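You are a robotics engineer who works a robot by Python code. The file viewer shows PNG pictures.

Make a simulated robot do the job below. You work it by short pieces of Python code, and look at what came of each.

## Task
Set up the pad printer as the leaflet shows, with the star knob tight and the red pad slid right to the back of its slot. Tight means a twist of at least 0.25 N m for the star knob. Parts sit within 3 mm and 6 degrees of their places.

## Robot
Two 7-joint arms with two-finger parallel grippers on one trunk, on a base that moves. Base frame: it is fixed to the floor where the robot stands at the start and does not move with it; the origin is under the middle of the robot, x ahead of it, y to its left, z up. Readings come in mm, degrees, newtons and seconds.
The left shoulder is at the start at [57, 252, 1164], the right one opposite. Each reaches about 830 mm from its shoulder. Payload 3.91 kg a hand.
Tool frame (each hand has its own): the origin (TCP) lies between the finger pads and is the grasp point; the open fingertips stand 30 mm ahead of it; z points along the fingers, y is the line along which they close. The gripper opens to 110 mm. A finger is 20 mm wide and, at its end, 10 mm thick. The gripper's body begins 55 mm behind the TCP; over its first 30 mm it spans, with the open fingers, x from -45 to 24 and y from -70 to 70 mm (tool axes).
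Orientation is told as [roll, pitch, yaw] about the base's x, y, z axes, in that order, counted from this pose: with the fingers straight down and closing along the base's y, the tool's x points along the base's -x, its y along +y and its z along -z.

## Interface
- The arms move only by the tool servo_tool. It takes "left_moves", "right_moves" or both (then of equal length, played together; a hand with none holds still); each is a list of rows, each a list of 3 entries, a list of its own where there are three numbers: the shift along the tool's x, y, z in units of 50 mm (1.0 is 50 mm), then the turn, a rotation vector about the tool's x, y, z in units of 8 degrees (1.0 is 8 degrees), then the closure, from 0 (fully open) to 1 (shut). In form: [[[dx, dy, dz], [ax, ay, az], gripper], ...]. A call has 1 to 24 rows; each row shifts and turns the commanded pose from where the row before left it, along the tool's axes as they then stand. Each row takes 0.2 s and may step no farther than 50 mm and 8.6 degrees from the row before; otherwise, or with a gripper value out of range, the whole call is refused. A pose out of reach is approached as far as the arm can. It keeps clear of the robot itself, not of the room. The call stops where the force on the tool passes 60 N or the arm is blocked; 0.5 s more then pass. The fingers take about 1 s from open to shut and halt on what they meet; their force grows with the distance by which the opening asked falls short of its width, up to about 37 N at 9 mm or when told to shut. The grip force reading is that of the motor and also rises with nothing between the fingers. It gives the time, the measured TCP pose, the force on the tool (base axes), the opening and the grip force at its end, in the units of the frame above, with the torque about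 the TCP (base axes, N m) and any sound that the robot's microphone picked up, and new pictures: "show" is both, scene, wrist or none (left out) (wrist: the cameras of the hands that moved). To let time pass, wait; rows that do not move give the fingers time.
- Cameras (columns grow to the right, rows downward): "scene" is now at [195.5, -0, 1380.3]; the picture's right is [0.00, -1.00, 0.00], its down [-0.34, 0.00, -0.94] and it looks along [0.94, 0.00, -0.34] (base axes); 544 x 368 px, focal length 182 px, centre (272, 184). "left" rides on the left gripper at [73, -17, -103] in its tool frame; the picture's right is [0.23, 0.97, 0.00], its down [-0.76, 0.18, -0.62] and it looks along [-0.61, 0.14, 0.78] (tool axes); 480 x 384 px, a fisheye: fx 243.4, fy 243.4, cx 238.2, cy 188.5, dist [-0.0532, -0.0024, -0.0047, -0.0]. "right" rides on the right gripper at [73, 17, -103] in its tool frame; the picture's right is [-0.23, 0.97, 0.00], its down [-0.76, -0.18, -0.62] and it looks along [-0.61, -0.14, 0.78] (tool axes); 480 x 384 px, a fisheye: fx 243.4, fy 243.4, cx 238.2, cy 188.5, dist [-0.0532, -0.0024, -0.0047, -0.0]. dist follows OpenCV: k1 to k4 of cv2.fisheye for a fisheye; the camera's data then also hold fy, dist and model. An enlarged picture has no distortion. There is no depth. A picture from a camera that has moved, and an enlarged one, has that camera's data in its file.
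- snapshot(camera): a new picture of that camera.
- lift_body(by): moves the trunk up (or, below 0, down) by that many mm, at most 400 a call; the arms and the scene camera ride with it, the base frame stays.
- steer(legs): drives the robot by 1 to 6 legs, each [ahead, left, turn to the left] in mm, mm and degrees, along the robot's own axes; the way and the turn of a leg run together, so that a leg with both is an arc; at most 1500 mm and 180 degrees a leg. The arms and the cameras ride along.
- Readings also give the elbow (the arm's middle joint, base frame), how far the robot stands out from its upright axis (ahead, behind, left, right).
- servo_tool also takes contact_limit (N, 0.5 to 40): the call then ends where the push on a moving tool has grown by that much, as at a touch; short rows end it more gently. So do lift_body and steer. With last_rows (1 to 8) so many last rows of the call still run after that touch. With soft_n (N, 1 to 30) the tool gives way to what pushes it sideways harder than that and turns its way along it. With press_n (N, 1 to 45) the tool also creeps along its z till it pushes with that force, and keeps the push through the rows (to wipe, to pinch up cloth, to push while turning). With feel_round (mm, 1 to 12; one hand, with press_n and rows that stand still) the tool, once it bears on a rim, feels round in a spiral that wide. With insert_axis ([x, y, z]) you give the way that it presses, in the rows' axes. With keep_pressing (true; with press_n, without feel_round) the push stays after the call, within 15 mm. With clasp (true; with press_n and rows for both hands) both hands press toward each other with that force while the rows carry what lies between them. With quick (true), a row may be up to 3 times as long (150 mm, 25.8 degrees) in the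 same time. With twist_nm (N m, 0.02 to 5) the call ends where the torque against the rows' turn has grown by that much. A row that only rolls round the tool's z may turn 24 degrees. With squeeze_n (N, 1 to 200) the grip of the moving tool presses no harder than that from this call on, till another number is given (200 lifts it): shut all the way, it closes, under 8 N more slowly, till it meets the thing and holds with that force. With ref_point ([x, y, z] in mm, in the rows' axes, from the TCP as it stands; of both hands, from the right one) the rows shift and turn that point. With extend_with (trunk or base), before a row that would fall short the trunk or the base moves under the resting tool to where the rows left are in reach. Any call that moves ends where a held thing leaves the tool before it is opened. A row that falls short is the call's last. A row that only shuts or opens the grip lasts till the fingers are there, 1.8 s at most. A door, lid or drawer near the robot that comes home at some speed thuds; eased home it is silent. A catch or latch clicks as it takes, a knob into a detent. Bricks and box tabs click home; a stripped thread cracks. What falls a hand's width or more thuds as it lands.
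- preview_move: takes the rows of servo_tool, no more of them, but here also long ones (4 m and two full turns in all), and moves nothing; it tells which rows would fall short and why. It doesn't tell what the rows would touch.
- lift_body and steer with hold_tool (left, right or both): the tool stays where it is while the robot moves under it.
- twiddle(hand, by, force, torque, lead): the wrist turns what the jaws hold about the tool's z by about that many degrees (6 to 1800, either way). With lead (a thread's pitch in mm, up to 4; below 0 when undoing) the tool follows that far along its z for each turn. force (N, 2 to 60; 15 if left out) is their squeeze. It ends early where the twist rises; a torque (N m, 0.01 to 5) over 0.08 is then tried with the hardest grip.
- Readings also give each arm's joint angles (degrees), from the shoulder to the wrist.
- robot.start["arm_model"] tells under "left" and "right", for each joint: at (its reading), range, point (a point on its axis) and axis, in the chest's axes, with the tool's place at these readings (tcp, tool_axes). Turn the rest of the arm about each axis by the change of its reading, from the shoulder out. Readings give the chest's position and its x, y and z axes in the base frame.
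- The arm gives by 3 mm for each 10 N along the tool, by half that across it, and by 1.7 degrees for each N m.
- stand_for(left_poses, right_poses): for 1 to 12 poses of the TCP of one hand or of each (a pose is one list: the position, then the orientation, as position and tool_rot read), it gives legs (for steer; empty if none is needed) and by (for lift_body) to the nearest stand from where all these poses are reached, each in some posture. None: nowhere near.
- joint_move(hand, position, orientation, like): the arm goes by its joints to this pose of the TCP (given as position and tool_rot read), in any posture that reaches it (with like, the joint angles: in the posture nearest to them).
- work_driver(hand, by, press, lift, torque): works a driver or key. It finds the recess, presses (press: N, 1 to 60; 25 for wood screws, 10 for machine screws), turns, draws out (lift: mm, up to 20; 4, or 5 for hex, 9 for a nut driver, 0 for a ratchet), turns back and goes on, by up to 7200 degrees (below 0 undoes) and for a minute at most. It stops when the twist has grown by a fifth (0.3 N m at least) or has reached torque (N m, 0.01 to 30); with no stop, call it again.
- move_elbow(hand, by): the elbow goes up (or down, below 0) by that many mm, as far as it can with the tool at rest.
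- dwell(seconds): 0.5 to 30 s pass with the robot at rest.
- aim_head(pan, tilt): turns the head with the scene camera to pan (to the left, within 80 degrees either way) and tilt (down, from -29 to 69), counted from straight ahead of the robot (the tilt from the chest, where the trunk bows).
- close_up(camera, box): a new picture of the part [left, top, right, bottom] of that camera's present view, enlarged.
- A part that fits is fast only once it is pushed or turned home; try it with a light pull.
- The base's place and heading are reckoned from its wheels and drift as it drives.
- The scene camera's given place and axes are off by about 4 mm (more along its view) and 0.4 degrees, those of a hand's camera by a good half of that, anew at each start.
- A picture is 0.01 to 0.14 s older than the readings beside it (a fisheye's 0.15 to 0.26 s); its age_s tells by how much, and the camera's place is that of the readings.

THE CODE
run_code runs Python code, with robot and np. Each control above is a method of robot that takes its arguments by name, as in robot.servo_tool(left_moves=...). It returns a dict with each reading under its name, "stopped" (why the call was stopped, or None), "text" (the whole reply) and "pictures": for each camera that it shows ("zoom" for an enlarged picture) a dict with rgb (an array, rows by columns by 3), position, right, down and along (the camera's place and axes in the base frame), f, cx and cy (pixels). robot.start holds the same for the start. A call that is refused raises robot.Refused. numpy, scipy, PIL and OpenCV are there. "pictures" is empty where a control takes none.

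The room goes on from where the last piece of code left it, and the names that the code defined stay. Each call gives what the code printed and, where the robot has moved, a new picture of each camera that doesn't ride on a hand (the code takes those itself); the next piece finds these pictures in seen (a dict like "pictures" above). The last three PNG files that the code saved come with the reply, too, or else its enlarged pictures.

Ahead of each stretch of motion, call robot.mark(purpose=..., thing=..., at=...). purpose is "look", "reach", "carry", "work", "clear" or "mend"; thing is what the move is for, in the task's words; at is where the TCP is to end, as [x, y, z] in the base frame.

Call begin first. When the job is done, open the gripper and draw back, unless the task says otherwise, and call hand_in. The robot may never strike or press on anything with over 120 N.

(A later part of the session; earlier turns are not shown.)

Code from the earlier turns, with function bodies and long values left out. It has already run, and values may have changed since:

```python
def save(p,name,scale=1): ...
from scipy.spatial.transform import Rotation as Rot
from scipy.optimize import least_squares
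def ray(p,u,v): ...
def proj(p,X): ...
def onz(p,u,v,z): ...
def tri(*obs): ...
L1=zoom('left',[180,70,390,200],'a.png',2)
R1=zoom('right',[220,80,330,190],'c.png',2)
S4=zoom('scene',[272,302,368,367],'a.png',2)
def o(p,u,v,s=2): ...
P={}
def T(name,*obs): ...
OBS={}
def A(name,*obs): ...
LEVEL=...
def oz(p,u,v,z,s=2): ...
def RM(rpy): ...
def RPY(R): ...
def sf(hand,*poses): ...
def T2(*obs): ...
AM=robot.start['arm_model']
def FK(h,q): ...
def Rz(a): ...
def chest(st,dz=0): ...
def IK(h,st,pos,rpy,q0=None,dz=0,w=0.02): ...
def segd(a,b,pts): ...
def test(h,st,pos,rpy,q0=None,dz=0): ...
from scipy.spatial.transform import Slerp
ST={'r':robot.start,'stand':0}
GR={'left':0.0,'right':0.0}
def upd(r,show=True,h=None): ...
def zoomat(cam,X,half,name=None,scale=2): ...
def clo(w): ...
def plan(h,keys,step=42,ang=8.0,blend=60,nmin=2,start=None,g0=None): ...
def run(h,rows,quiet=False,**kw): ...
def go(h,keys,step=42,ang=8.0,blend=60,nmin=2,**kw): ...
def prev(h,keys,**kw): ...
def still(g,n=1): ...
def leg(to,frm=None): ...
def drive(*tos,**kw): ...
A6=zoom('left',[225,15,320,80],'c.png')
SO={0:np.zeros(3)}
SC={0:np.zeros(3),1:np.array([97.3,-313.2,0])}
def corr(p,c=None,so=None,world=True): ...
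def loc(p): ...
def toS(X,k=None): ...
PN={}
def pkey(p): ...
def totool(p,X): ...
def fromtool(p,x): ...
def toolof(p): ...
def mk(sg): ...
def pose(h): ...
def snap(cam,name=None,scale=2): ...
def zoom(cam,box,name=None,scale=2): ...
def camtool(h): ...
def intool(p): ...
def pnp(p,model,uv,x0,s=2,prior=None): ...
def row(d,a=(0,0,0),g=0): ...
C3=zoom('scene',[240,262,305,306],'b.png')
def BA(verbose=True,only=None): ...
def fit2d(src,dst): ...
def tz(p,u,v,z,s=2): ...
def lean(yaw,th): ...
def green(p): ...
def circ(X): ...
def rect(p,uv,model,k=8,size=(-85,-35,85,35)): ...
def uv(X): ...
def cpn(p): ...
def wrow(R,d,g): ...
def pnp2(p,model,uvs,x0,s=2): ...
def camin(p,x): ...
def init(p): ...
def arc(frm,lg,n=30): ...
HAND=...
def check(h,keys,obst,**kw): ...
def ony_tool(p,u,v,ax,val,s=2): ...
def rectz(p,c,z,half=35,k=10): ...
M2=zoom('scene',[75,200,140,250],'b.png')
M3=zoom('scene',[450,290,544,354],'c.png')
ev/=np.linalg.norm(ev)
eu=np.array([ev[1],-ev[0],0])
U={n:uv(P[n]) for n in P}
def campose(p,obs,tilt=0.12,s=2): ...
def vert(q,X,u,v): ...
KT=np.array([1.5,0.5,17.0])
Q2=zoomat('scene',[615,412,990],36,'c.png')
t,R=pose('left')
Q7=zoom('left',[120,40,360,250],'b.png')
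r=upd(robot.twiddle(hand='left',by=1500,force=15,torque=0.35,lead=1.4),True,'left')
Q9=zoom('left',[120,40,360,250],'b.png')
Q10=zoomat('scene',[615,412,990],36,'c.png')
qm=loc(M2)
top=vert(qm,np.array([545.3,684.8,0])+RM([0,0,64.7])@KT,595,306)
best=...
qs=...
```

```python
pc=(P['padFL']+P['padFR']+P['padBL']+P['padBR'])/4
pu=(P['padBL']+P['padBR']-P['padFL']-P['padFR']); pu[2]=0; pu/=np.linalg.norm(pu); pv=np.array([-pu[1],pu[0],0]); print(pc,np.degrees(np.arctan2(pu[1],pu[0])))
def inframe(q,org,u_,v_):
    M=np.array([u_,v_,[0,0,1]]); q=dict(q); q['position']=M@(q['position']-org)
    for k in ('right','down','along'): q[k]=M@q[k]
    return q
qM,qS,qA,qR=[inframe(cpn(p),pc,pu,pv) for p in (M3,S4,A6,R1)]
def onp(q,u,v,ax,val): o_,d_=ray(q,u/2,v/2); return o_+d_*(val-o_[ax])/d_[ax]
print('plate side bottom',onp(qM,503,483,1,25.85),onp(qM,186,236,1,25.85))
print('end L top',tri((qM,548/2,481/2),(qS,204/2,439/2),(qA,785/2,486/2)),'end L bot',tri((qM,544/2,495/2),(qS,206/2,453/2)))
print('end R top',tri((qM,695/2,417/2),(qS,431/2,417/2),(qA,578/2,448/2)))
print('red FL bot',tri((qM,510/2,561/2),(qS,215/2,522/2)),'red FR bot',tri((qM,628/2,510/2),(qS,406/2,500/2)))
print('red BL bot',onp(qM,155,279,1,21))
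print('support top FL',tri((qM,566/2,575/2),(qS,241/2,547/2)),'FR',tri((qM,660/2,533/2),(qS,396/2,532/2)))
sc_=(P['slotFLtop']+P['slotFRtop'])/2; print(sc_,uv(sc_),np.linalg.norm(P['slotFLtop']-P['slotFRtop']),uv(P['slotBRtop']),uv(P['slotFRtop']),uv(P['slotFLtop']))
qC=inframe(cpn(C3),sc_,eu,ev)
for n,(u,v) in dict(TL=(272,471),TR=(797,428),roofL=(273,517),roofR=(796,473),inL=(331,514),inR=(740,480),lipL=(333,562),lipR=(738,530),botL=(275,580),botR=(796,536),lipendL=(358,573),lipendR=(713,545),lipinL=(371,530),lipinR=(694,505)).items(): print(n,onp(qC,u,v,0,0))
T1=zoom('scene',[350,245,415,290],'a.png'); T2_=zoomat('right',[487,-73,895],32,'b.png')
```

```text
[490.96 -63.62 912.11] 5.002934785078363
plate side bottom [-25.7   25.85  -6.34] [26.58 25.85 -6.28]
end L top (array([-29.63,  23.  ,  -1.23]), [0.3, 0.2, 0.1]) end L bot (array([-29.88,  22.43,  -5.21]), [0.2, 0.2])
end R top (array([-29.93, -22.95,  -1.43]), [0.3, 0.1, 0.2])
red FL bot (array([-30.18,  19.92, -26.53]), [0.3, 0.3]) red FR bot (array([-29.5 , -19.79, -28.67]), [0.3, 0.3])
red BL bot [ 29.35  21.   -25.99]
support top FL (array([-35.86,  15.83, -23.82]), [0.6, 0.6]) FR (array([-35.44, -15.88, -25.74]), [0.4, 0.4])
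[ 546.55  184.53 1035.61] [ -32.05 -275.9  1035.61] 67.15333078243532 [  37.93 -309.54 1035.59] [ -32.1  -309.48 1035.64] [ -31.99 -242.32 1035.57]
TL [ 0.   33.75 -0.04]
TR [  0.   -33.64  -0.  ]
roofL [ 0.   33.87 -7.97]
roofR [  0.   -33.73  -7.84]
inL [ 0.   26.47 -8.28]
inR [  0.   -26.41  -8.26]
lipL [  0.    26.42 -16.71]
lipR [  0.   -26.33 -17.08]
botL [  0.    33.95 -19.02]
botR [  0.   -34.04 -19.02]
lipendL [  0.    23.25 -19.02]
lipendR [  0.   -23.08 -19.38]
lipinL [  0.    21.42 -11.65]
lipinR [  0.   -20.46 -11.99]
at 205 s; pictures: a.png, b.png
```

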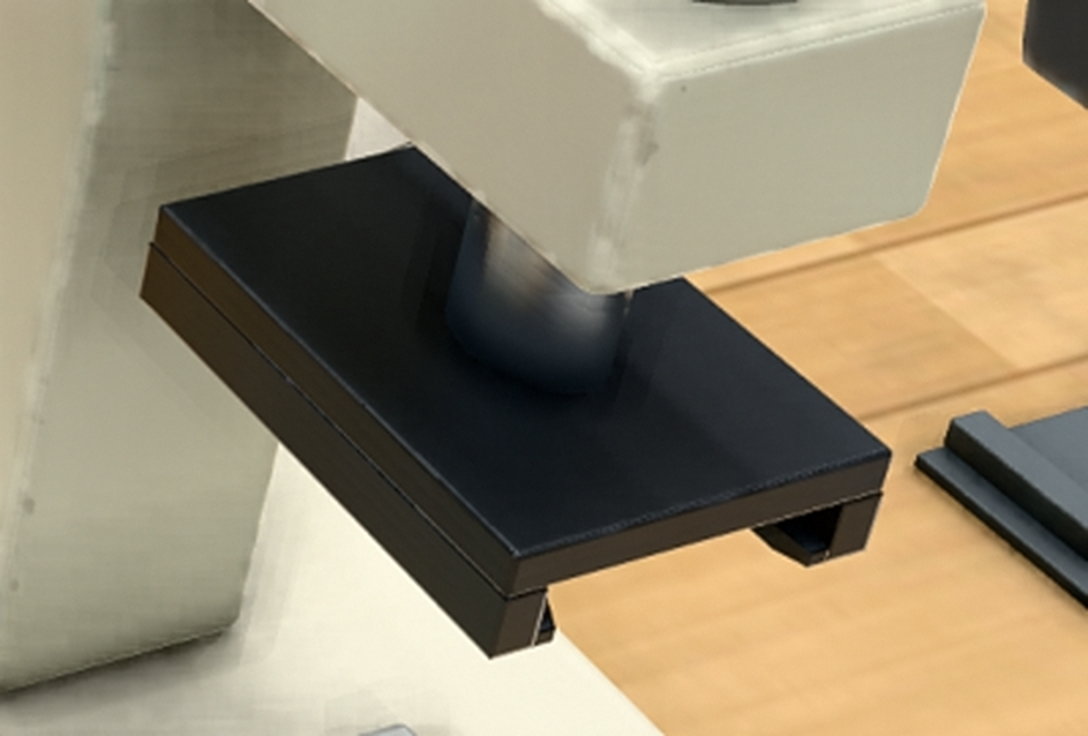

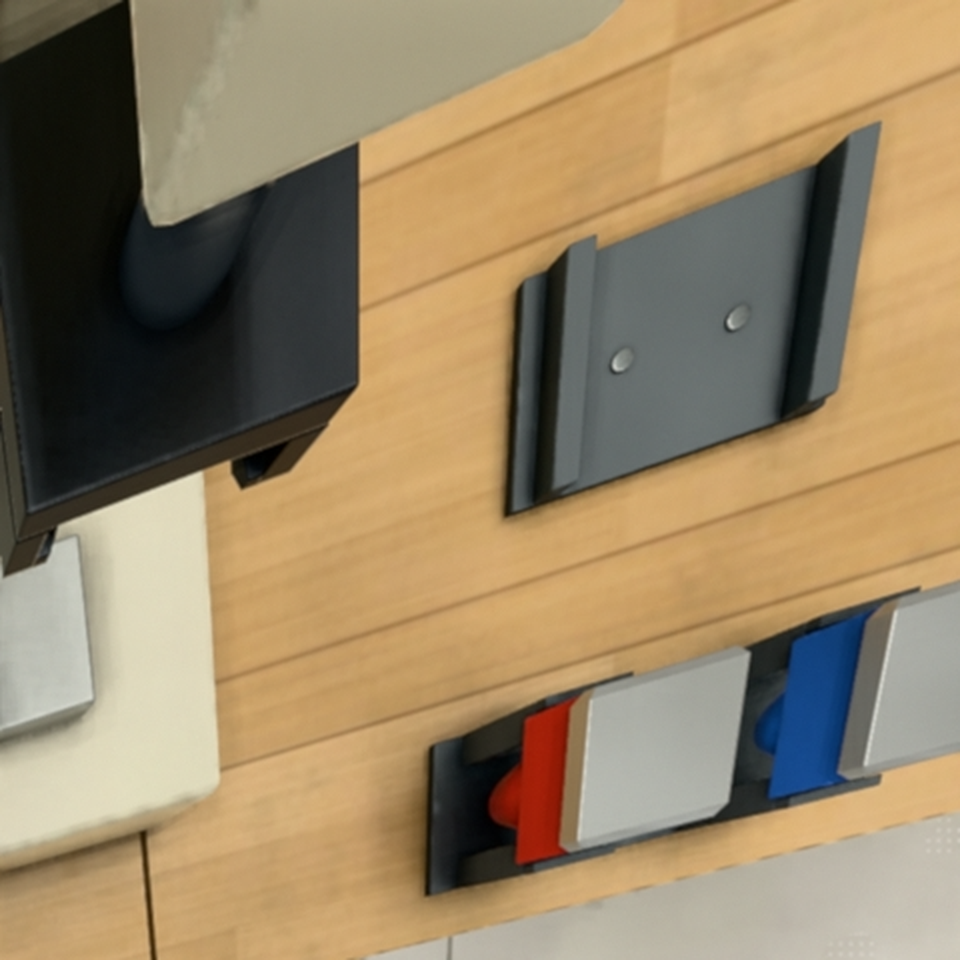

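```python
def horiz(yaw): return Rz(yaw)@RM([0,90,180])
print(horiz(4.2))
def IKR(h,st,pos,R,q0,w=0.02):
    c,A_=chest(st); p=A_.T@(np.array(pos)-c); R=A_.T@R; rg=np.array(AM[h]['range'])
    def f(q):
        a,b,_=FK(h,q); return np.r_[a-p,np.degrees(Rot.from_matrix(b@R.T).as_rotvec())*3,w*(q-q0)]
    s=least_squares(f,np.clip(q0,rg[:,0]+1,rg[:,1]-1),bounds=(rg[:,0],rg[:,1]))
    return s.x,np.linalg.norm(s.fun[:6]),(A_@FK(h,s.x)[2].T).T+c
for st in ((-130,230,0),(-100,260,0),(-80,280,-5),(-160,250,0)):
    q=np.array(ST['r']['right_joint angles']); print(st)
    p0=np.array([st[0],st[1],0])+Rz(st[2])@[369,-203,1078]; Ra_=Rz(st[2]+11.4)@RM([0,24,-178])
    sl=Slerp([0,1],Rot.from_matrix([Ra_,horiz(4.2)]))
    pts=[(p0+(np.array([400,-80,905])-p0)*s,sl(s).as_matrix()) for s in np.linspace(0.2,1,5)]+[(np.array(x),horiz(4.2)) for x in ([464,-75,888],[455,-75,960],[460,50,1003],[470,172,1003],[552,178,1003])]
    for p_,R_ in pts:
        q,e,pp=IKR('right',st,p_,R_,q); print('  ',p_.round(),'%.1f'%e,q.round(),pp[3].round())
```

```text
[[ 0.    0.07  1.  ]
 [ 0.   -1.    0.07]
 [ 1.    0.   -0.  ]]
(-130, 230, 0)
   [ 271.    6. 1043.] 15.9 [ 131.   65.  -99.  144. -112.   76.   71.] [  90. -311. 1209.]
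   [ 303.  -16. 1009.] 17.9 [ 120.   70. -103.  144. -141.   66.   75.] [  66. -327. 1171.]
   [336. -37. 974.] 1.7 [  23.   22.   -1.  142. -164.   75.   12.] [ -47. -148.  855.]
   [368. -59. 940.] 0.0 [  16.   12.    5.  131. -164.   47.   -2.] [-88. -92. 837.]
   [400. -80. 905.] 0.0 [  16.   13.    4.  116. -161.   18.   -4.] [ -91. -102.  839.]
   [464 -75 888] 0.0 [  26.   13.   -0.  102. -161.   14.   -5.] [-30. -98. 841.]
   [455 -75 960] 0.0 [  28.   12.    3.  114. -163.   28.   -3.] [-19. -95. 842.]
   [ 460   50 1003] 7.6 [  33.  -23.    7.  117. -164.   37.  -37.] [  3. 104. 864.]
   [ 470  172 1003] 37.7 [  32.  -23.   -6.  106. -164.   23.  -37.] [ -1. 110. 865.]
   [ 552  178 1003] 33.8 [  47.  -23.   -1.   87. -164.   18.  -36.] [ 74. 108. 893.]
(-100, 260, 0)
   [ 295.   30. 1043.] 20.1 [ 131.   66.  -99.  144. -110.   76.   69.] [ 112. -285. 1207.]
   [ 321.    2. 1009.] 26.4 [ 121.   75. -103.  144. -137.   63.   70.] [  74. -305. 1170.]
   [348. -25. 974.] 4.6 [  20.   48.   -7.  144. -164.   65.   37.] [ -30. -237.  936.]
   [374. -53. 940.] 0.0 [  10.   22.    6.  134. -164.   43.    9.] [ -88. -122.  858.]
   [400. -80. 905.] 0.0 [   9.   21.    5.  119. -164.   14.    6.] [ -94. -113.  856.]
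   [464 -75 888] 0.0 [  21.   20.    1.  107. -164.   12.    4.] [ -31. -106.  849.]
   [455 -75 960] 0.0 [  22.   21.    4.  118. -164.   26.    7.] [ -23. -114.  853.]
   [ 460   50 1003] 0.0 [  29.  -23.    9.  124. -164.   42.  -36.] [ 15. 131. 858.]
   [ 470  172 1003] 31.4 [  27.  -23.   -5.  115. -164.   27.  -37.] [  1. 140. 860.]
   [ 552  178 1003] 29.1 [  41.  -23.    0.   97. -164.   23.  -37.] [ 77. 137. 880.]
(-80, 280, -5)
   [ 296.   20. 1043.] 18.4 [ 131.   66.  -99.  144. -110.   75.   69.] [  86. -281. 1207.]
   [ 322.   -5. 1009.] 22.7 [ 120.   73. -103.  144. -138.   62.   71.] [  50. -297. 1170.]
   [348. -30. 974.] 0.1 [  24.   53.  -13.  144. -164.   63.   42.] [ -40. -238.  956.]
   [374. -55. 940.] 0.0 [  12.   28.    1.  133. -164.   41.   13.] [ -91. -130.  870.]
   [400. -80. 905.] 0.0 [  11.   25.    1.  118. -164.   13.    9.] [ -95. -115.  863.]
   [464 -75 888] 0.0 [  23.   23.   -5.  105. -164.   11.    7.] [ -32. -107.  856.]
   [455 -75 960] 0.0 [  24.   25.   -2.  117. -163.   24.   10.] [ -25. -118.  861.]
   [ 460   50 1003] 0.0 [  28.  -17.    3.  124. -164.   42.  -30.] [ 16. 116. 848.]
   [ 470  172 1003] 27.6 [  25.  -23.   -9.  116. -164.   29.  -36.] [  2. 154. 859.]
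   [ 552  178 1003] 26.8 [  40.  -23.   -4.   98. -164.   25.  -35.] [ 77. 145. 877.]
(-160, 250, 0)
   [ 247.   22. 1043.] 11.8 [ 131.   66.  -99.  144. -113.   75.   70.] [  56. -293. 1207.]
   [ 285.   -4. 1009.] 7.5 [ 120.   72. -104.  144. -144.   65.   75.] [  29. -309. 1170.]
   [324. -29. 974.] 0.3 [  28.   45.  -12.  139. -164.   67.   35.] [ -56. -234.  927.]
   [362. -55. 940.] 0.0 [  20.   19.    3.  127. -164.   45.    5.] [ -97. -112.  848.]
   [400. -80. 905.] 0.0 [  21.   19.    2.  110. -163.   16.    3.] [ -92. -110.  847.]
   [464 -75 888] 0.0 [  32.   18.   -3.   95. -163.   12.    2.] [ -32. -104.  853.]
   [455 -75 960] 0.0 [  33.   19.   -0.  107. -164.   25.    4.] [ -25. -108.  856.]
   [ 460   50 1003] 2.0 [  39.  -23.   11.  112. -164.   38.  -38.] [  4. 122. 872.]
   [ 470  172 1003] 31.4 [  37.  -23.   -2.  102. -164.   24.  -36.] [ -3. 128. 873.]
   [ 552  178 1003] 26.5 [  52.  -23.    4.   81. -164.   18.  -37.] [ 69. 126. 907.]
at 205 s; pictures: none, as the robot has not moved
```

```python
rng=np.random.default_rng(0)
def allsol(h,st,pos,R,n=24):
    rg=np.array(AM[h]['range']); out=[]
    c,A_=chest(st); p=A_.T@(np.array(pos)-c); Rr=A_.T@R; mid=rg.mean(1); half=(rg[:,1]-rg[:,0])/2
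    for _ in range(n):
        q0=mid+half*rng.uniform(-.8,.8,7)
        def f(q):
            a,b,_=FK(h,q); return np.r_[a-p,np.degrees(Rot.from_matrix(b@Rr.T).as_rotvec())*3,1.0*((q-mid)/half)**3]
        s=least_squares(f,q0,bounds=(rg[:,0],rg[:,1]),max_nfev=40)
        if np.linalg.norm(s.fun[:6])<1 and not any(np.abs(s.x-o_).max()<8 for o_ in out): out.append(s.x)
    return [(q.round(),round(float(np.min(np.minimum(q-rg[:,0],rg[:,1]-q)))),(A_@FK(h,q)[2][3]+c).round()) for q in out]
for st in ((-130,330,0),(-100,400,0)):
    for pos in ([464,-75,888],[552,178,1003]):
        print(st,pos)
        for s in allsol('right',st,pos,horiz(4.2),10): print('   ',*s)
```

```text
(-130, 330, 0) [464, -75, 888]
    [ 32.  52. -26.  96. 114.  19. 117.] 48 [ -15. -175.  952.]
    [  47.  -16.   52.   96. -123.   57.  -80.] 7 [ 74. 145. 871.]
    [ 28.  44. -15.  96. -57. -11. -80.] 48 [ -27. -147.  920.]
    [-63. 126.  31.  96. 129.  65. 157.] 3 [ 135. -183. 1147.]
    [  27.   18.   12.   96. -114.   18.  -47.] 41 [-26. -30. 851.]
    [ 36.  56. -34.  96. -67. -23. -57.] 48 [  -6. -188.  971.]
    [ 60.  65. -69.  96. -65. -38. -44.] 48 [  33. -212. 1035.]
(-130, 330, 0) [552, 178, 1003]
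    [  62.   23.  -43.   96.  -27.  -44. -117.] 46 [136. -32. 927.]
    [ 81.  34. -72.  96. -26. -54. -91.] 48 [ 178.  -83. 1012.]
    [ 47. -19.   4.  96.   0. -29. 161.] 4 [ 78. 184. 885.]
    [  68.   28.  -53.   96.  -28.  -48. -107.] 48 [152. -56. 955.]
    [ 66.  26. -50.  96. 152.  46.  70.] 12 [147. -49. 946.]
(-100, 400, 0) [464, -75, 888]
    [ 20.  37.   6.  94. -72.   7. -71.] 50 [-32. -57. 899.]
    [ 85. -14. 105.  94.  30. -93.  72.] 9 [242. 198. 996.]
    [ 21.  32.  11.  94.  97. -13. 116.] 50 [-29. -35. 884.]
    [ 31.   9.  33.  94.  76. -40. 112.] 32 [ 21.  81. 842.]
    [ 23.  25.  17.  94.  89. -21. 118.] 48 [-21.  -2. 865.]
    [ 34.  67. -38.  94. -83. -28. -30.] 50 [   5. -153. 1025.]
    [ 22.  29.  14.  94. -88.  17. -62.] 50 [-26. -18. 874.]
    [-58. 121.  20.  94. -59. -66. -13.] 8 [ 138. -134. 1161.]
    [ 24.  60. -21.  94. -90. -19. -31.] 50 [ -14. -135.  988.]
(-100, 400, 0) [552, 178, 1003]
    [ 69.  43. -58. 105. -26. -48. -98.] 39 [151. -61. 988.]
    [ 43. -13.   8. 105.  13. -36. 155.] 10 [ 91. 217. 865.]
    [ 68.  43. -57. 105. 154.  47.  82.] 10 [150. -59. 986.]
    [ 58.  36. -42. 105. 156.  43.  67.] 8 [132. -32. 942.]
    [  44.  -17.   12.  105. -164.   37.  -33.] 0 [ 93. 240. 873.]
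    [  49.   25.  -27.  105.  -18.  -38. -133.] 39 [112.  18. 897.]
at 205 s; pictures: none, as the robot has not moved
```

```python
GR['left']=clo(60)
t,R=pose('left')
keysL=[(t+[0,0,75],None,clo(62)),([530,720,1150],[0,0,85],clo(70))]
rows=plan('left',keysL,blend=50); pv_=robot.preview_move(left_moves=rows)['text']; print(pv_)
if 'every row' in pv_:
    robot.mark(purpose='clear',thing='star knob',at=[530,720,1150])
    r=run('left',rows)
    V1=zoomat('scene',[590,400,950],48,'a.png')
G=(-115,370,0)
q1=np.array(ST['r']['right_joint angles'])
q2,e,pp=IKR('right',G,[385,-82,905],horiz(4.2),np.array([50,65,-60,110,-65,-35,-45.])); print(q2,e,pp[3])
c,A_=chest(G)
for s in np.linspace(0,1,9):
    a,b,pts=FK('right',q1+(q2-q1)*s); a=A_@a+c; b=A_@b; H_=a+HAND@b.T
    print(a.round(),'max x %.0f min z %.0f'%(H_[:,0].max(),H_[:,2].min()),(A_@pts[3]+c).round())
```

```text
every row is in reach
t: 207.8
left_position: [530.0, 719.2, 1146.8]
left_tool_rot: [0.0, 0.2, 85.1]
left_contact_force: [0.1, 0.9, -0.7]
left_torque: [0.0, -0.03, 0.01]
left_gripper_width: 69.5
left_gripper_force: 0.1
left_joint angles: [135.4, 55.8, -82.9, 117.2, -67.3, 105.5, -18.4]
left_elbow: [436.7, 997.8, 1244.4]
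left joints allow a turn about the tool's z of: [150.0, -200.0]
robot x, y, heading: [87.8, 548.7, -11.4]
chest position: [126.1, 538.7, 1170.5]
[ 43.67  81.4  -62.53 109.22 -71.89 -45.35 -34.25] 0.005449757296812344 [ -19.45 -207.66 1096.31]
[ 255.  168. 1080.] max x 316 min z 1052 [ 122. -152. 1245.]
[ 265.  207. 1056.] max x 345 min z 1016 [ 122. -161. 1205.]
[ 284.  230. 1045.] max x 370 min z 998 [ 112. -170. 1168.]
[ 314.  233. 1036.] max x 390 min z 990 [  96. -178. 1138.]
[ 351.  210. 1022.] max x 401 min z 967 [  74. -185. 1114.]
[385. 162. 998.] max x 432 min z 934 [  50. -192. 1099.]
[406.  92. 966.] max x 455 min z 901 [  24. -198. 1091.]
[407.   8. 932.] max x 451 min z 874 [   1. -203. 1090.]
[385. -82. 905.] max x 419 min z 860 [ -19. -208. 1096.]
at 208 s; pictures: scene, a.png
```

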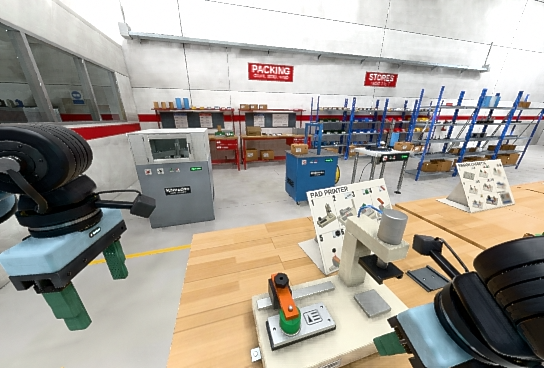

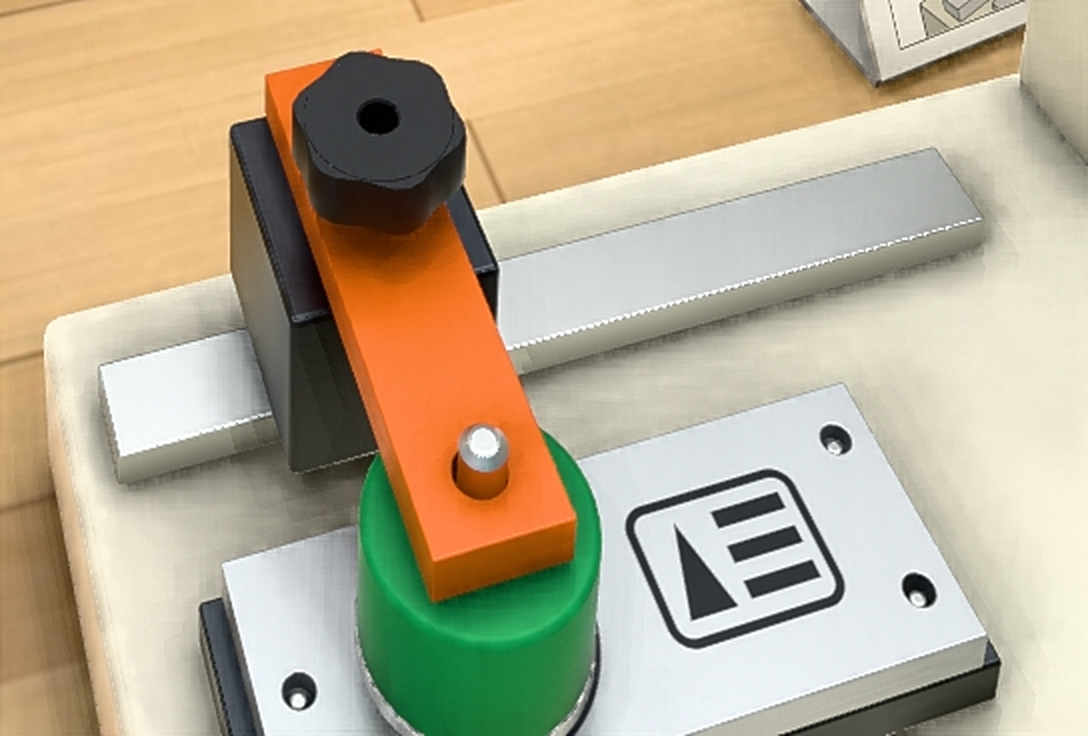

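```python
robot.mark(purpose='reach',thing='red pad',at=[464,-78,888])
r=drive((-120,365,0))
SC[7]=np.array([*r['robot x, y, heading'][:2],0.])
W1=zoomat('scene',[490,-100,890],45,'a.png')
W2=zoomat('scene',[560,175,1000],45,'b.png')
```

```text
t: 210.4
left_position: [286.3, 618.8, 1145.5]
left_tool_rot: [0.1, 0.5, 95.9]
left_contact_force: [0.6, -0.2, -0.4]
left_torque: [0.01, 0.03, -0.03]
left_gripper_width: 69.5
left_gripper_force: 0.0
left_joint angles: [135.3, 55.8, -82.9, 117.2, -67.4, 105.5, -18.4]
left_elbow: [137.0, 874.8, 1241.4]
right_position: [251.9, 161.9, 1078.6]
right_tool_rot: [0.3, 23.4, -167.0]
right_contact_force: [0.1, -0.2, 0.9]
right_torque: [0.02, 0.02, 0.03]
right_gripper_width: 58.3
right_gripper_force: 0.0
right_joint angles: [139.0, 58.8, -94.5, 143.7, -91.3, 82.4, 72.6]
right_elbow: [118.0, -159.1, 1239.8]
trunk travel left (down, up): [-424.0, 91.0]
robot x, y, heading: [-117.5, 364.3, -0.1]
stands out: [460.0, 280.0, 579.0, 586.0]
chest position: [-76.8, 364.4, 1170.1]
chest axes: [[0.9116, -0.0052, -0.4111], [0.0054, 1.0, -0.0006], [0.4111, -0.0016, 0.9116]]
head pan, tilt: [0.0, 20.1]
at 210 s; pictures: scene, a.png, b.png
```

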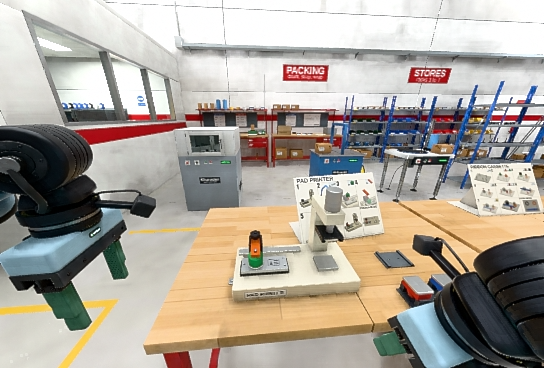

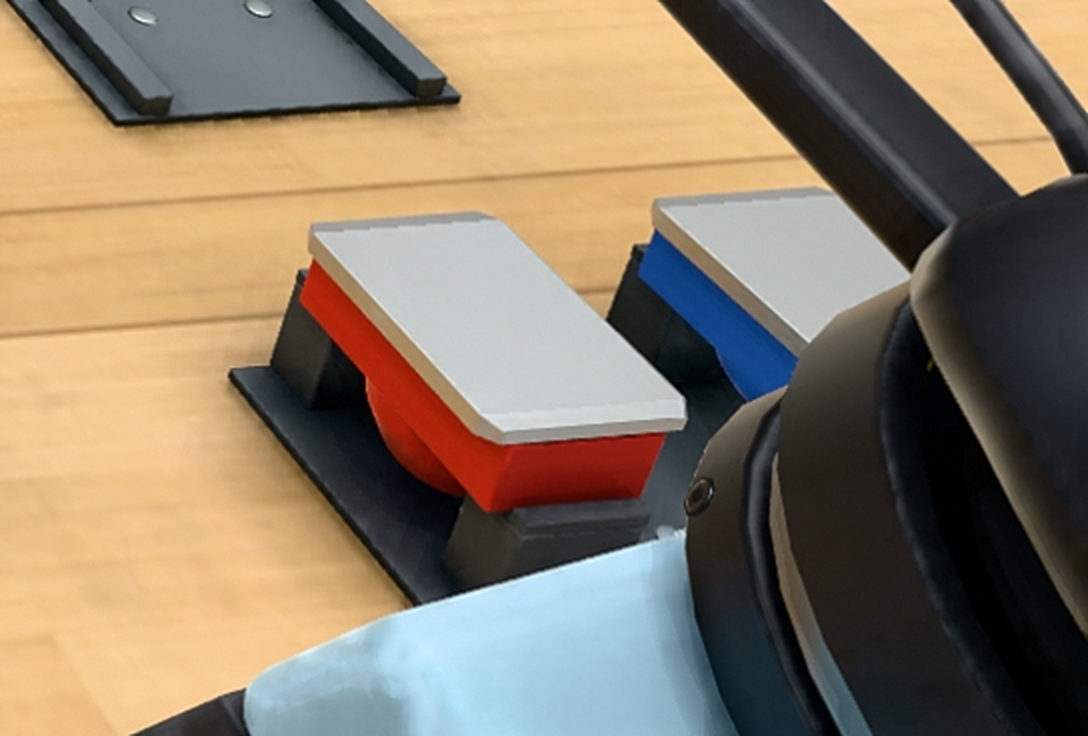

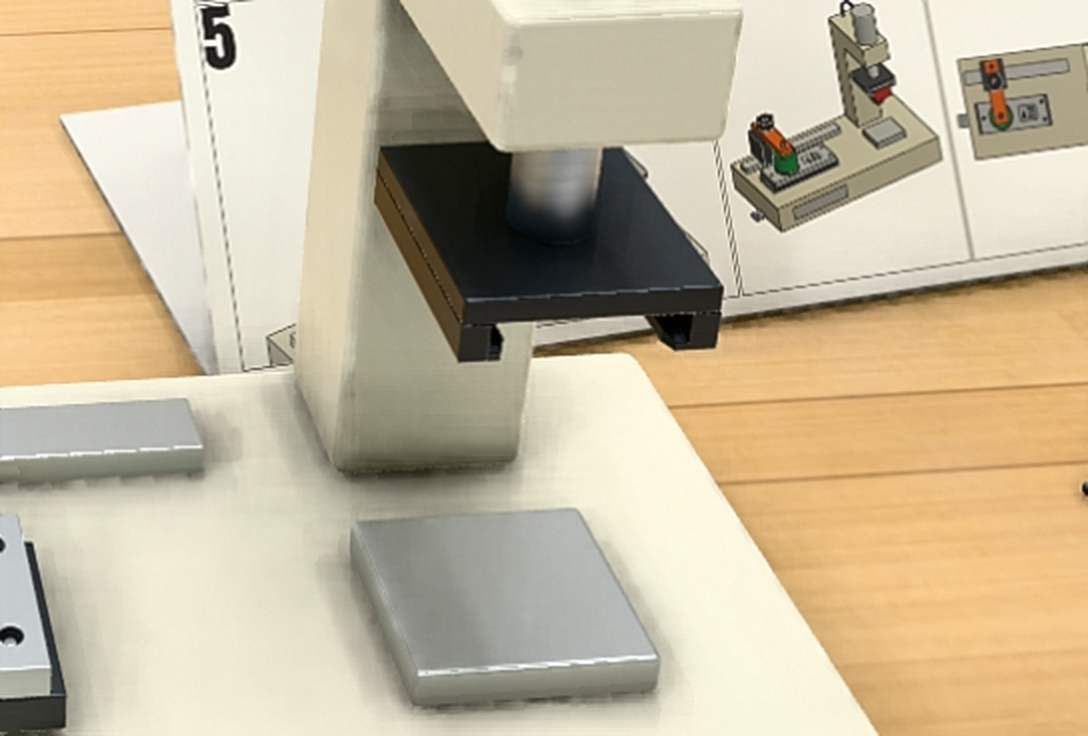

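```python
A('padFL',o(W1,478,412)); A('padFR',o(W1,685,399)); A('padBL',o(W1,312,233)); A('padBR',o(W1,499,220))
A('slotFLtop',o(W2,463,300),o(T1,515,556)); A('slotFRtop',o(W2,722,286),o(T1,891,452)); A('slotBLtop',o(W2,381,147),o(T1,162,207),o(C3,267,54)); A('pinRF',o(W2,9,641))
OBS['slotFLtop']=[x for x in OBS['slotFLtop'] if x[0] is not L1]; OBS['padFL']=[x for x in OBS['padFL'] if x[0] is not R1]
LEVEL.append(['slotFLtop','slotBLtop'])
SO[7]=SO[6].copy()
BA(only=['slotFLtop','slotFRtop','slotBLtop','slotBRtop','padFL','padFR','padBL','padBR'])
pc=(P['padFL']+P['padFR']+P['padBL']+P['padBR'])/4
pu=(P['padBL']+P['padBR']-P['padFL']-P['padFR']); pu[2]=0; pu/=np.linalg.norm(pu)
d=P['padFL']+P['padBL']-P['padFR']-P['padBR']; d2=P['slotFLtop']+P['slotBLtop']-P['slotFRtop']-P['slotBRtop']; d3=P['slotBLtop']+P['slotBRtop']-P['slotFLtop']-P['slotFRtop']
ang=lambda d:np.degrees(np.arctan2(d[1],d[0]))
print('pad yaw',ang(pu),ang(d)-90,'slot yaw',ang(d2)-90,ang(d3),'printer',ang(eu))
pcS=toS(pc); print(pcS,toS((P['slotFLtop']+P['slotFRtop'])/2))
yawP=5.0-SO[7][2]; RH=horiz(yawP); st=ST['r']['robot x, y, heading']
pre=pcS+RH@np.array([22,0,-135.])
q1=np.array(ST['r']['right_joint angles'])
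q2,e,pp=IKR('right',st,pre,RH,np.array([45,65,-55,110,-65,-35,-45.])); print(pre,q2,e,pp[3])
c,A_=chest(st)
for s in np.linspace(0,1,9):
    a,b,pts=FK('right',q1+(q2-q1)*s); a=A_@a+c; b=A_@b; H_=a+HAND@b.T
    print(a.round(),'max x %.0f min z %.0f'%(H_[:,0].max(),H_[:,2].min()),(A_@pts[3]+c).round())
q=q2
for p_ in ([464,-75,888],[455,-75,960],[460,50,1003],[470,172,1003],[552,178,1003]):
    q,e,pp=IKR('right',st,p_,RH,q); print('  ',p_,'%.1f'%e,q.round(),pp[3].round())
```

```text
{'scene': array([ 2.94, -0.45,  0.39,  0.08,  0.09,  0.08]), 'left': array([-0.62,  1.06, -2.35,  0.02,  0.14,  0.01]), 'right': array([ 1.44, -1.27,  2.16,  0.07,  0.01, -0.08])} {0: array([0., 0., 0.]), 1: array([ 2.51, -4.97,  0.05]), 2: array([2.55, 5.53, 0.47]), 3: array([5.81, 4.08, 0.61]), 6: array([-0.58, 10.26,  0.82]), 7: array([-2.21,  2.28,  0.92])} 104.17724958780207
slotFLtop [ 544.11  218.09 1035.07] [0.4, 1.0, 0.4, 0.5, 0.3]
slotFRtop [ 550.08  151.15 1035.08] [0.4, 0.5, 0.9, 0.2, 0.6, 0.1, 0.4]
slotBLtop [ 613.44  224.42 1035.16] [0.8, 0.2, 0.5]
slotBRtop [ 619.87  157.44 1035.05] [0.2, 0.3]
padFL [463.04 -40.31 911.96] [0.6, 0.9, 1.2, 0.9]
padFR [467.55 -91.86 911.81] [0.7, 0.3, 0.8, 0.8, 1.0]
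padBL [514.81 -35.73 911.87] [0.7, 0.6, 0.6, 0.7, 0.3]
padBR [519.52 -87.14 911.64] [0.6, 0.3, 0.5, 0.6, 0.3]
pad yaw 5.120139724139253 5.11995080945789 slot yaw 5.293626759985074 5.181864072288811 printer 5.2141744345821115
[486.44 -75.81 911.82] [ 546.3   171.64 1035.08]
[351.79 -85.41 933.82] [ 38.93  88.64 -60.16 117.68 -69.33 -49.2  -35.18] 0.004784389020372515 [ -38.41 -220.51 1134.43]
[ 252.  162. 1080.] max x 313 min z 1052 [ 119. -158. 1245.]
[ 255.  200. 1054.] max x 337 min z 1014 [ 114. -170. 1202.]
[ 268.  223. 1043.] max x 356 min z 996 [ 100. -181. 1165.]
[ 293.  224. 1036.] max x 370 min z 990 [  78. -191. 1137.]
[ 325.  199. 1025.] max x 375 min z 968 [  51. -200. 1118.]
[ 355.  150. 1006.] max x 401 min z 940 [  23. -207. 1109.]
[373.  81. 979.] max x 421 min z 913 [  -3. -213. 1110.]
[372.  -1. 952.] max x 415 min z 893 [ -24. -218. 1119.]
[352. -85. 934.] max x 385 min z 889 [ -38. -221. 1134.]
   [464, -75, 888] 0.0 [ 52.  68. -60.  95. -72. -34. -38.] [  22. -186. 1036.]
   [455, -75, 960] 0.0 [ 56.  76. -59. 106. -57. -33. -48.] [   7. -205. 1082.]
   [460, 50, 1003] 0.0 [ 67.  66. -65. 119. -32. -47. -80.] [  58. -181. 1055.]
   [470, 172, 1003] 0.0 [ 72.  47. -70. 118. -29. -62. -93.] [ 130. -111. 1004.]
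   [552, 178, 1003] 0.0 [ 78.  39. -69. 100. -26. -52. -92.] [ 168.  -76. 1008.]
at 210 s; pictures: none, as the robot has not moved
```

```python
yawP=5.15-SO[7][2]; RH=horiz(yawP)
r=upd(robot.joint_move(hand='right',position=[float(x) for x in pre],orientation=[0,90,float(yawP-180)],like=[float(x) for x in q2]),True,'right')
X0=snap('right','a.png'); t,R=X0['tool']; print(t,np.degrees(Rot.from_matrix(RH.T@R).as_rotvec()))
X1=zoom('right',[150,40,330,220],'b.png')
```

```text
t: 215.3
right_position: [352.9, -84.5, 932.8]
right_tool_rot: [148.5, 89.8, -27.3]
right_contact_force: [-0.6, 0.1, -0.3]
right_torque: [-0.02, -0.03, 0.0]
right_gripper_width: 58.3
right_gripper_force: 0.0
right_joint angles: [45.2, 88.3, -66.0, 117.5, -69.4, -49.0, -35.3]
right_elbow: [-41.2, -221.5, 1134.2]
robot x, y, heading: [-117.9, 363.9, -0.1]
chest position: [-80.2, 363.6, 1171.1]
[351.64 -85.23 934.57] [-0.05  0.11 -0.12]
at 215 s; pictures: scene, a.png, b.png
```

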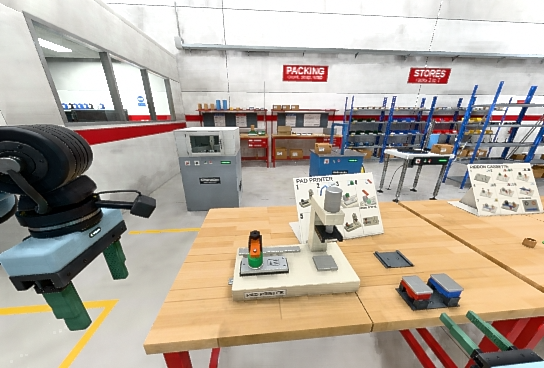

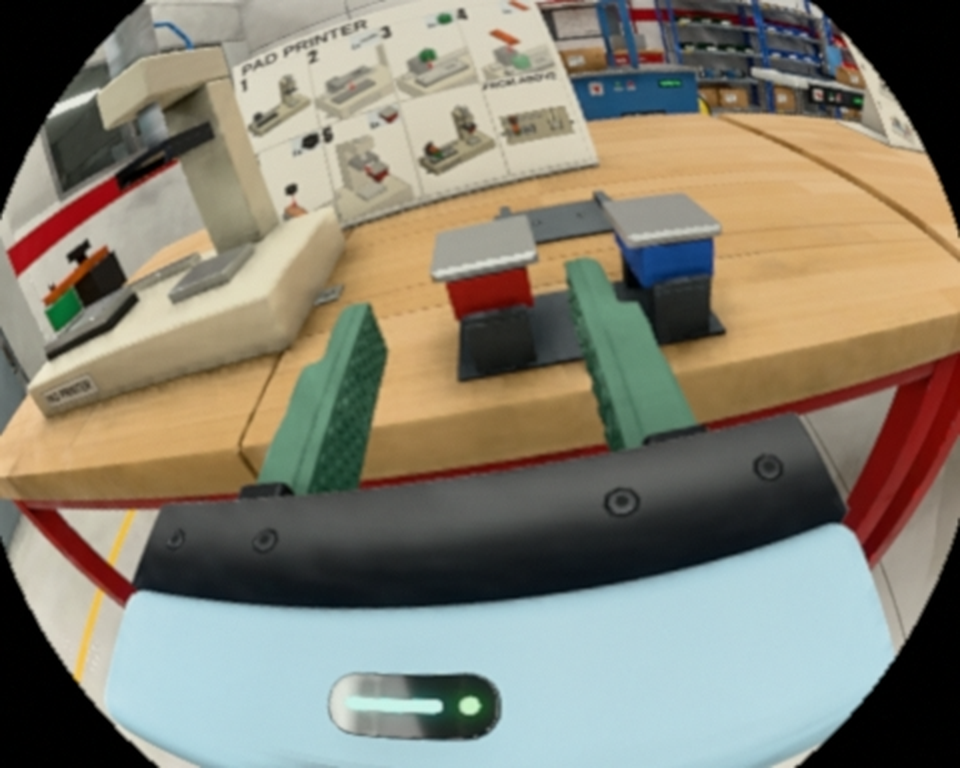

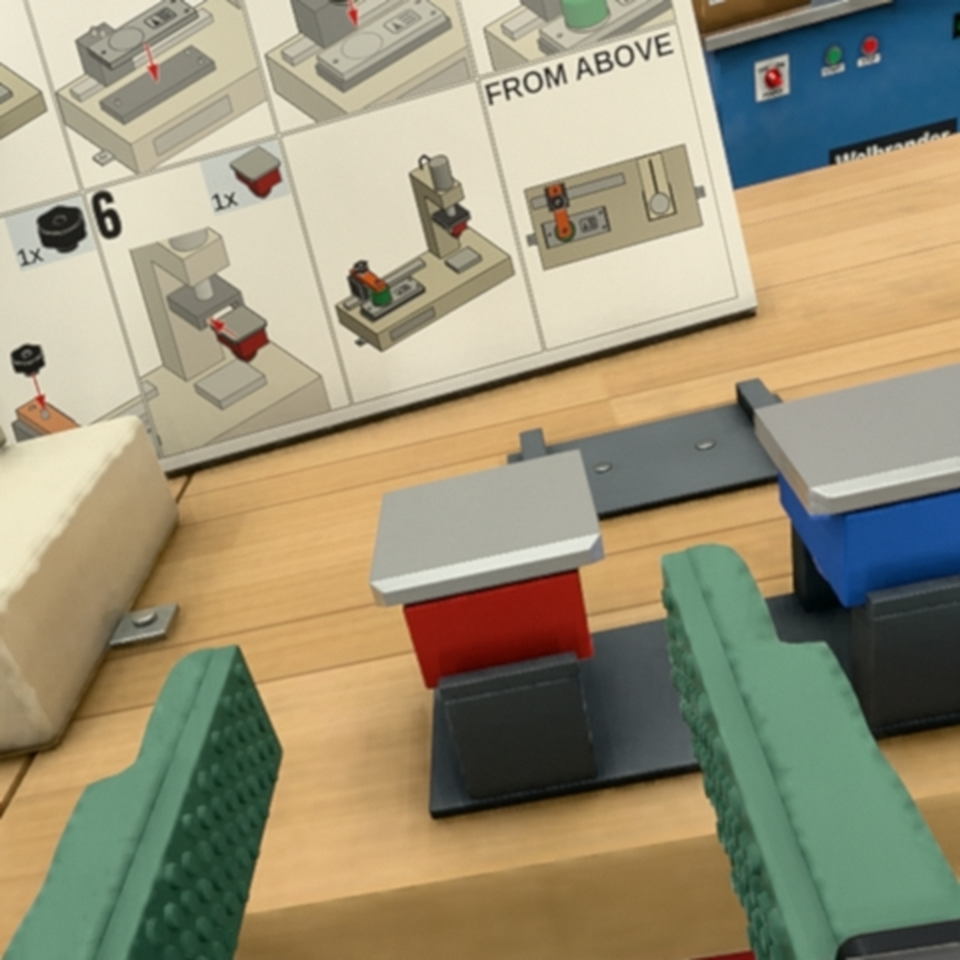

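```python
X2=zoom('right',[205,95,285,190],'a.png')
X3=zoom('right',[52,55,115,100],'b.png')
X4=zoom('right',[18,115,72,180],'c.png')
```

```text
at 215 s; pictures: a.png, b.png, c.png
```

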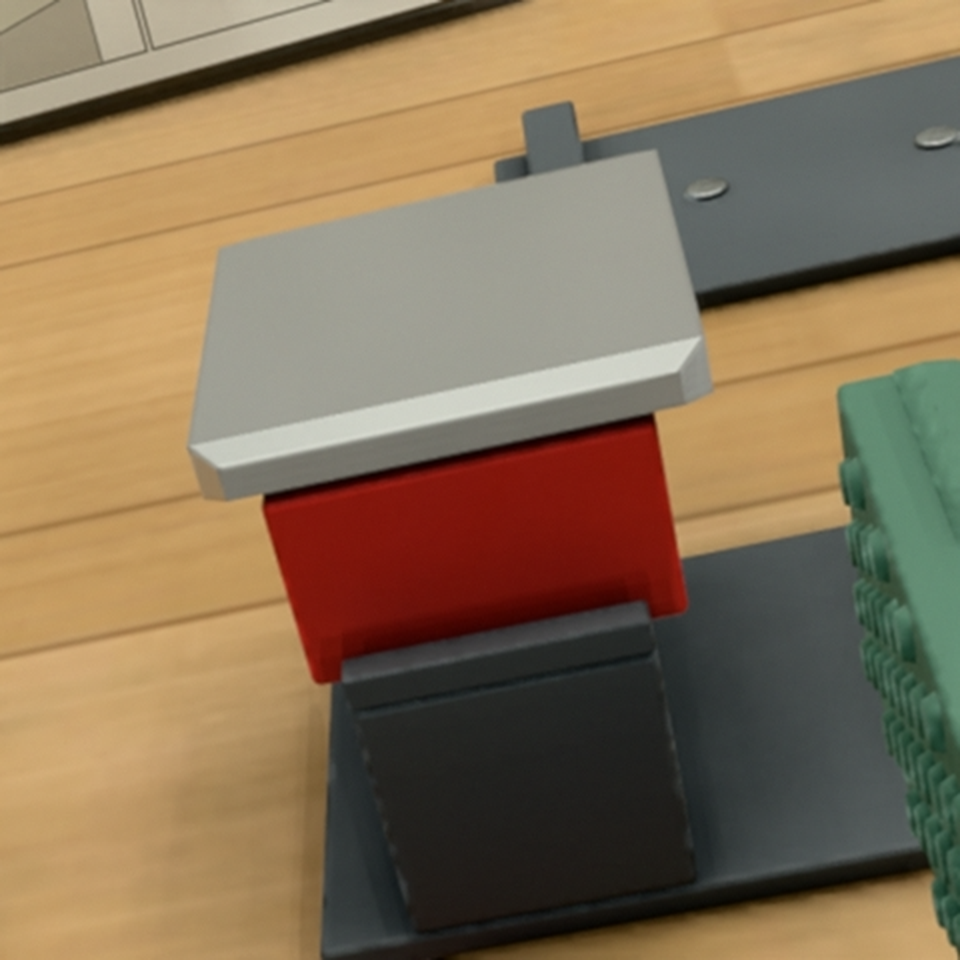

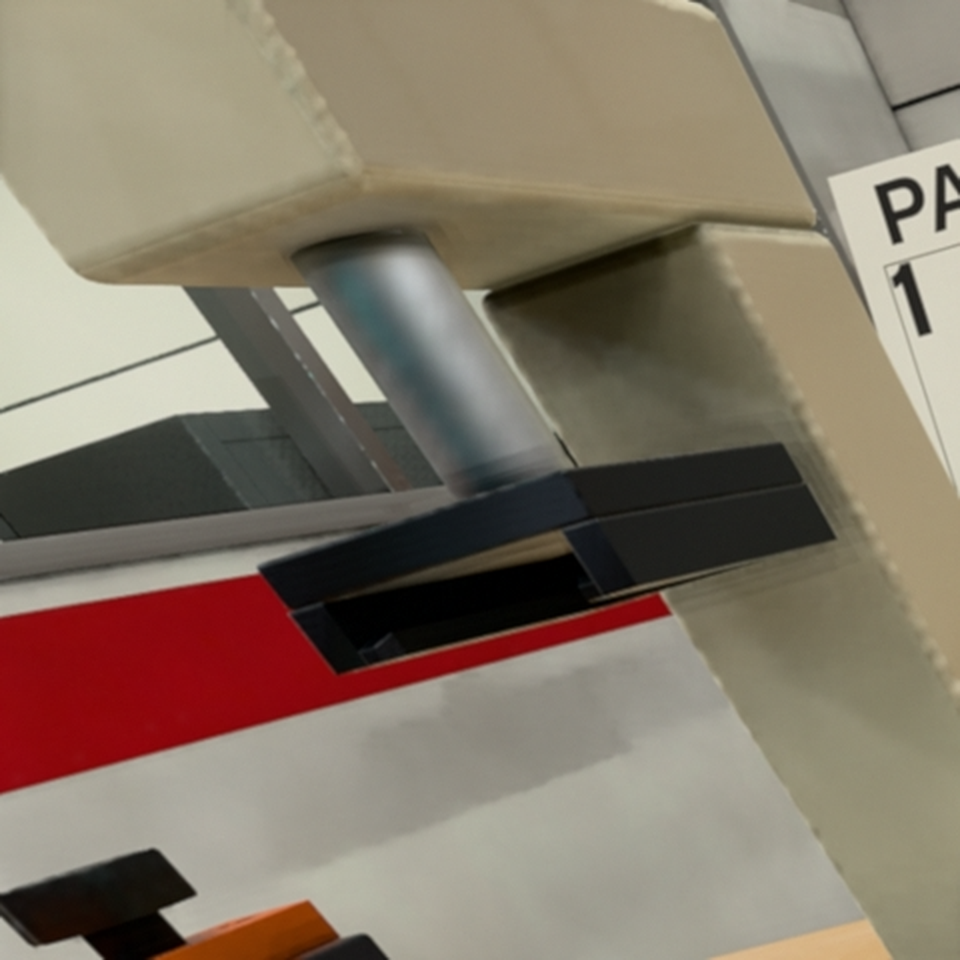

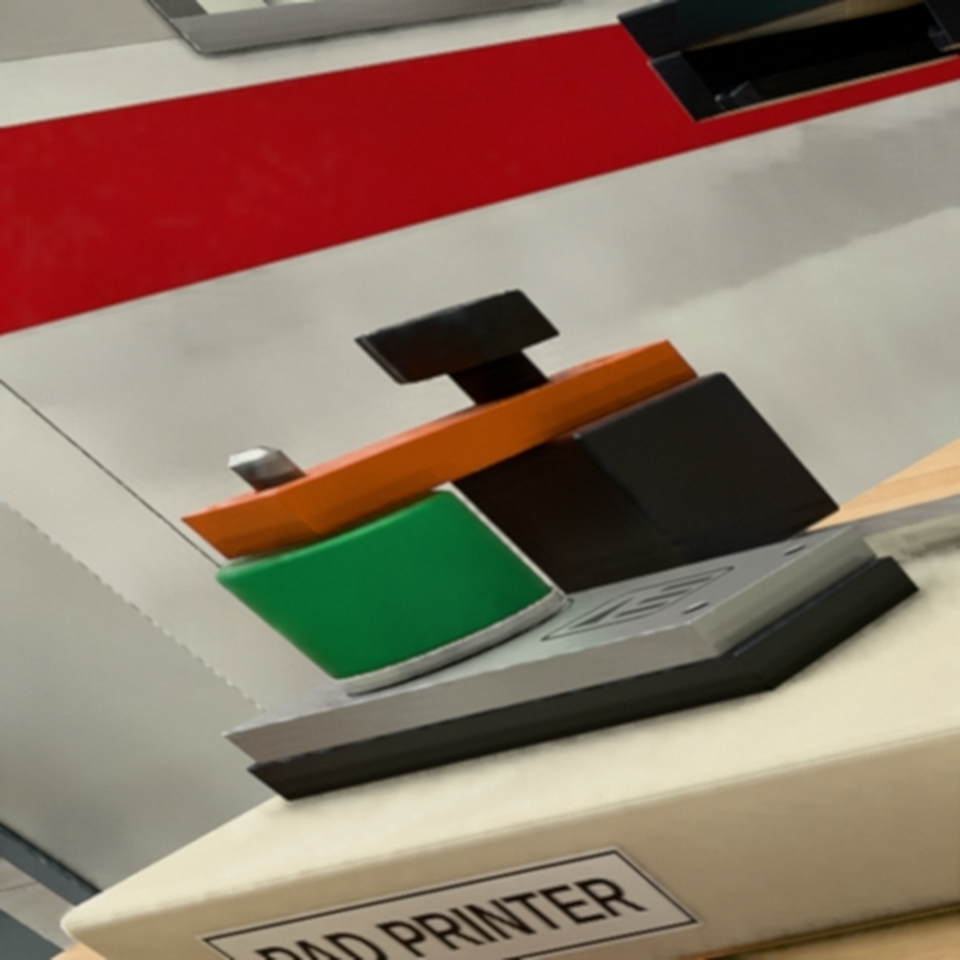

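```python
A('padFL',o(X2,189,449)); A('padFR',o(X2,701,337)); A('padBL',o(X2,219,249)); A('padBR',o(X2,657,150))
A('slotFLtop',o(X3,258,569)); A('slotFRtop',o(X3,566,473)); A('slotBRtop',o(X3,782,443))
BA(only=['slotFLtop','slotFRtop','slotBLtop','slotBRtop','padFL','padFR','padBL','padBR'])
print(PN[pkey(X2)],camtool('right')[0])
PAD=dict(FL=[-26,25.85,0],FR=[-26,-25.85,0],BL=[26,25.85,0],BR=[26,-25.85,0])
MP=np.array([[0,0,1],[0,-1,0],[1,0,0.]])   # pad axes (back, left, up) in tool axes
def padfit(p,obs,x0,pr=(.25,.25,.25)):
    q=intool(p)
    def f(x):
        Rm=Rot.from_rotvec(np.radians(x[3:])).as_matrix()@MP
        return np.r_[np.concatenate([(proj(q,Rm@np.array(X,float)+x[:3])-np.array(u)/2)/0.6 for X,u in obs]),x[3:]/np.array(pr)]
    s=least_squares(f,np.r_[x0,0,0,0]); print('pose',s.x,'res',(s.fun[:-3]*.6).round(1)); return s.x
x=padfit(X2,list(zip(PAD.values(),[(189,449),(701,337),(219,249),(657,150)])),[-22,0,135],pr=(1,.25,.25))
pc=(P['padFL']+P['padFR']+P['padBL']+P['padBR'])/4; print(totool(X2,toS(pc)))
qX=inframe(intool(X2),x[:3],MP[:,0],MP[:,1]) if False else None
def inmodel(p,x):
    q=dict(intool(p)); Rm=Rot.from_rotvec(np.radians(x[3:])).as_matrix()@MP; q['position']=Rm.T@(q['position']-x[:3])
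    for k in ('right','down','along'): q[k]=Rm.T@q[k]
    return q
qX=inmodel(X2,x)
for n,(u,v) in dict(endLt=(218,470),endRt=(678,372),endLb=(226,500),endRb=(686,403),redLt=(264,503),redRt=(653,420),redLb=(316,684),redRb=(688,609)).items(): print(n,onp(qX,u,v,0,-30))
print(onp(qX,205,497,1,25.85),onp(qX,712,388,1,-25.85))
```

```text
{'scene': array([ 2.74, -0.21,  0.5 ,  0.1 ,  0.08,  0.08]), 'left': array([-0.63,  1.14, -2.32,  0.02,  0.15,  0.  ]), 'right': array([ 1.63, -1.83,  2.41,  0.01,  0.04, -0.06])} {0: array([0., 0., 0.]), 1: array([ 2.5 , -4.61,  0.05]), 2: array([2.5 , 5.47, 0.47]), 3: array([5.73, 4.05, 0.61]), 6: array([-0.71, 10.  ,  0.82]), 7: array([-1.88,  2.28,  0.88])} 107.95649582117056
slotFLtop [ 543.99  218.25 1035.17] [0.5, 1.0, 0.3, 0.5, 0.2, 0.2]
slotFRtop [ 550.1   151.28 1035.06] [0.3, 0.5, 1.0, 0.4, 0.4, 0.1, 0.3, 0.7]
slotBLtop [ 613.32  224.56 1035.24] [0.9, 0.2, 0.5]
slotBRtop [ 619.73  157.63 1035.17] [0.3, 0.4, 0.4]
padFL [463.07 -40.08 911.96] [0.6, 0.9, 1.3, 1.1, 0.7]
padFR [467.56 -91.49 912.  ] [0.6, 0.2, 0.9, 0.8, 1.1, 0.3]
padBL [514.75 -35.32 912.04] [0.6, 0.7, 0.5, 0.8, 0.2, 0.6]
padBR [519.54 -86.91 911.83] [0.5, 0.5, 0.3, 0.8, 0.5, 0.6]
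[ 0.06 -0.02  0.04 -0.03  0.02  0.02] [ 72.56  18.62 -99.98]
pose [-22.67  -0.47 134.99   0.14  -0.01   0.04] res [-0.5 -0.1  0.5  0.2  0.8  0.1 -0.8 -0.2]
[-22.87  -0.33 135.09]
endLt [-30.    22.76  -1.03]
endRt [-30.   -22.95  -1.13]
endLb [-30.    22.89  -4.35]
endRb [-30.   -23.21  -4.46]
redLt [-30.    19.3   -5.53]
redRt [-30.   -19.82  -5.49]
redLb [-30.    19.55 -27.1 ]
redRb [-30.   -19.94 -27.05]
[-25.18  25.85  -5.88] [-30.84 -25.85  -3.09]
at 215 s; pictures: none, as the robot has not moved
```

```python
t,R=X2['tool']
tgt=t+R@np.array([-47.2,-0.7,107]); print(tgt)
RH=horiz(5.15-SO[7][2])
keys=[(tgt-RH@[0,0,52],RH,clo(58)),(tgt,None,clo(56))]
rows=plan('right',keys,step=22,blend=22)+still(clo(56),2); pv_=robot.preview_move(right_moves=rows)['text']; print(pv_)
if 'every row' in pv_:
    robot.mark(purpose='reach',thing='red pad',at=[float(x) for x in tgt])
    r=run('right',rows)
    X5=zoom('right',[150,20,330,220],'a.png'); t,R=X5['tool']; print(t,np.degrees(Rot.from_matrix(RH.T@R).as_rotvec()))
    X6=zoomat('scene',[470,-76,890],36,'b.png')
```

```text
[458.4  -76.83 887.57]
every row is in reach
t: 217.4
right_position: [458.2, -76.0, 884.9]
right_tool_rot: [31.2, 89.9, -144.6]
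right_contact_force: [-0.7, -1.0, -0.1]
right_mean force: [0.25, -0.32, 0.07]
right_torque: [0.01, -0.02, -0.03]
right_gripper_width: 56.2
right_gripper_force: 0.0
right_joint angles: [52.8, 68.3, -61.8, 95.2, -72.2, -35.0, -36.7]
right_elbow: [19.9, -187.4, 1040.2]
right joints allow a turn about the tool's z of: [360.0, -140.0]
robot x, y, heading: [-117.9, 363.9, -0.1]
chest position: [-80.2, 363.5, 1171.1]
[457.85 -76.74 886.65] [ 0.05 -0.23 -0.13]
at 217 s; pictures: scene, a.png, b.png
```

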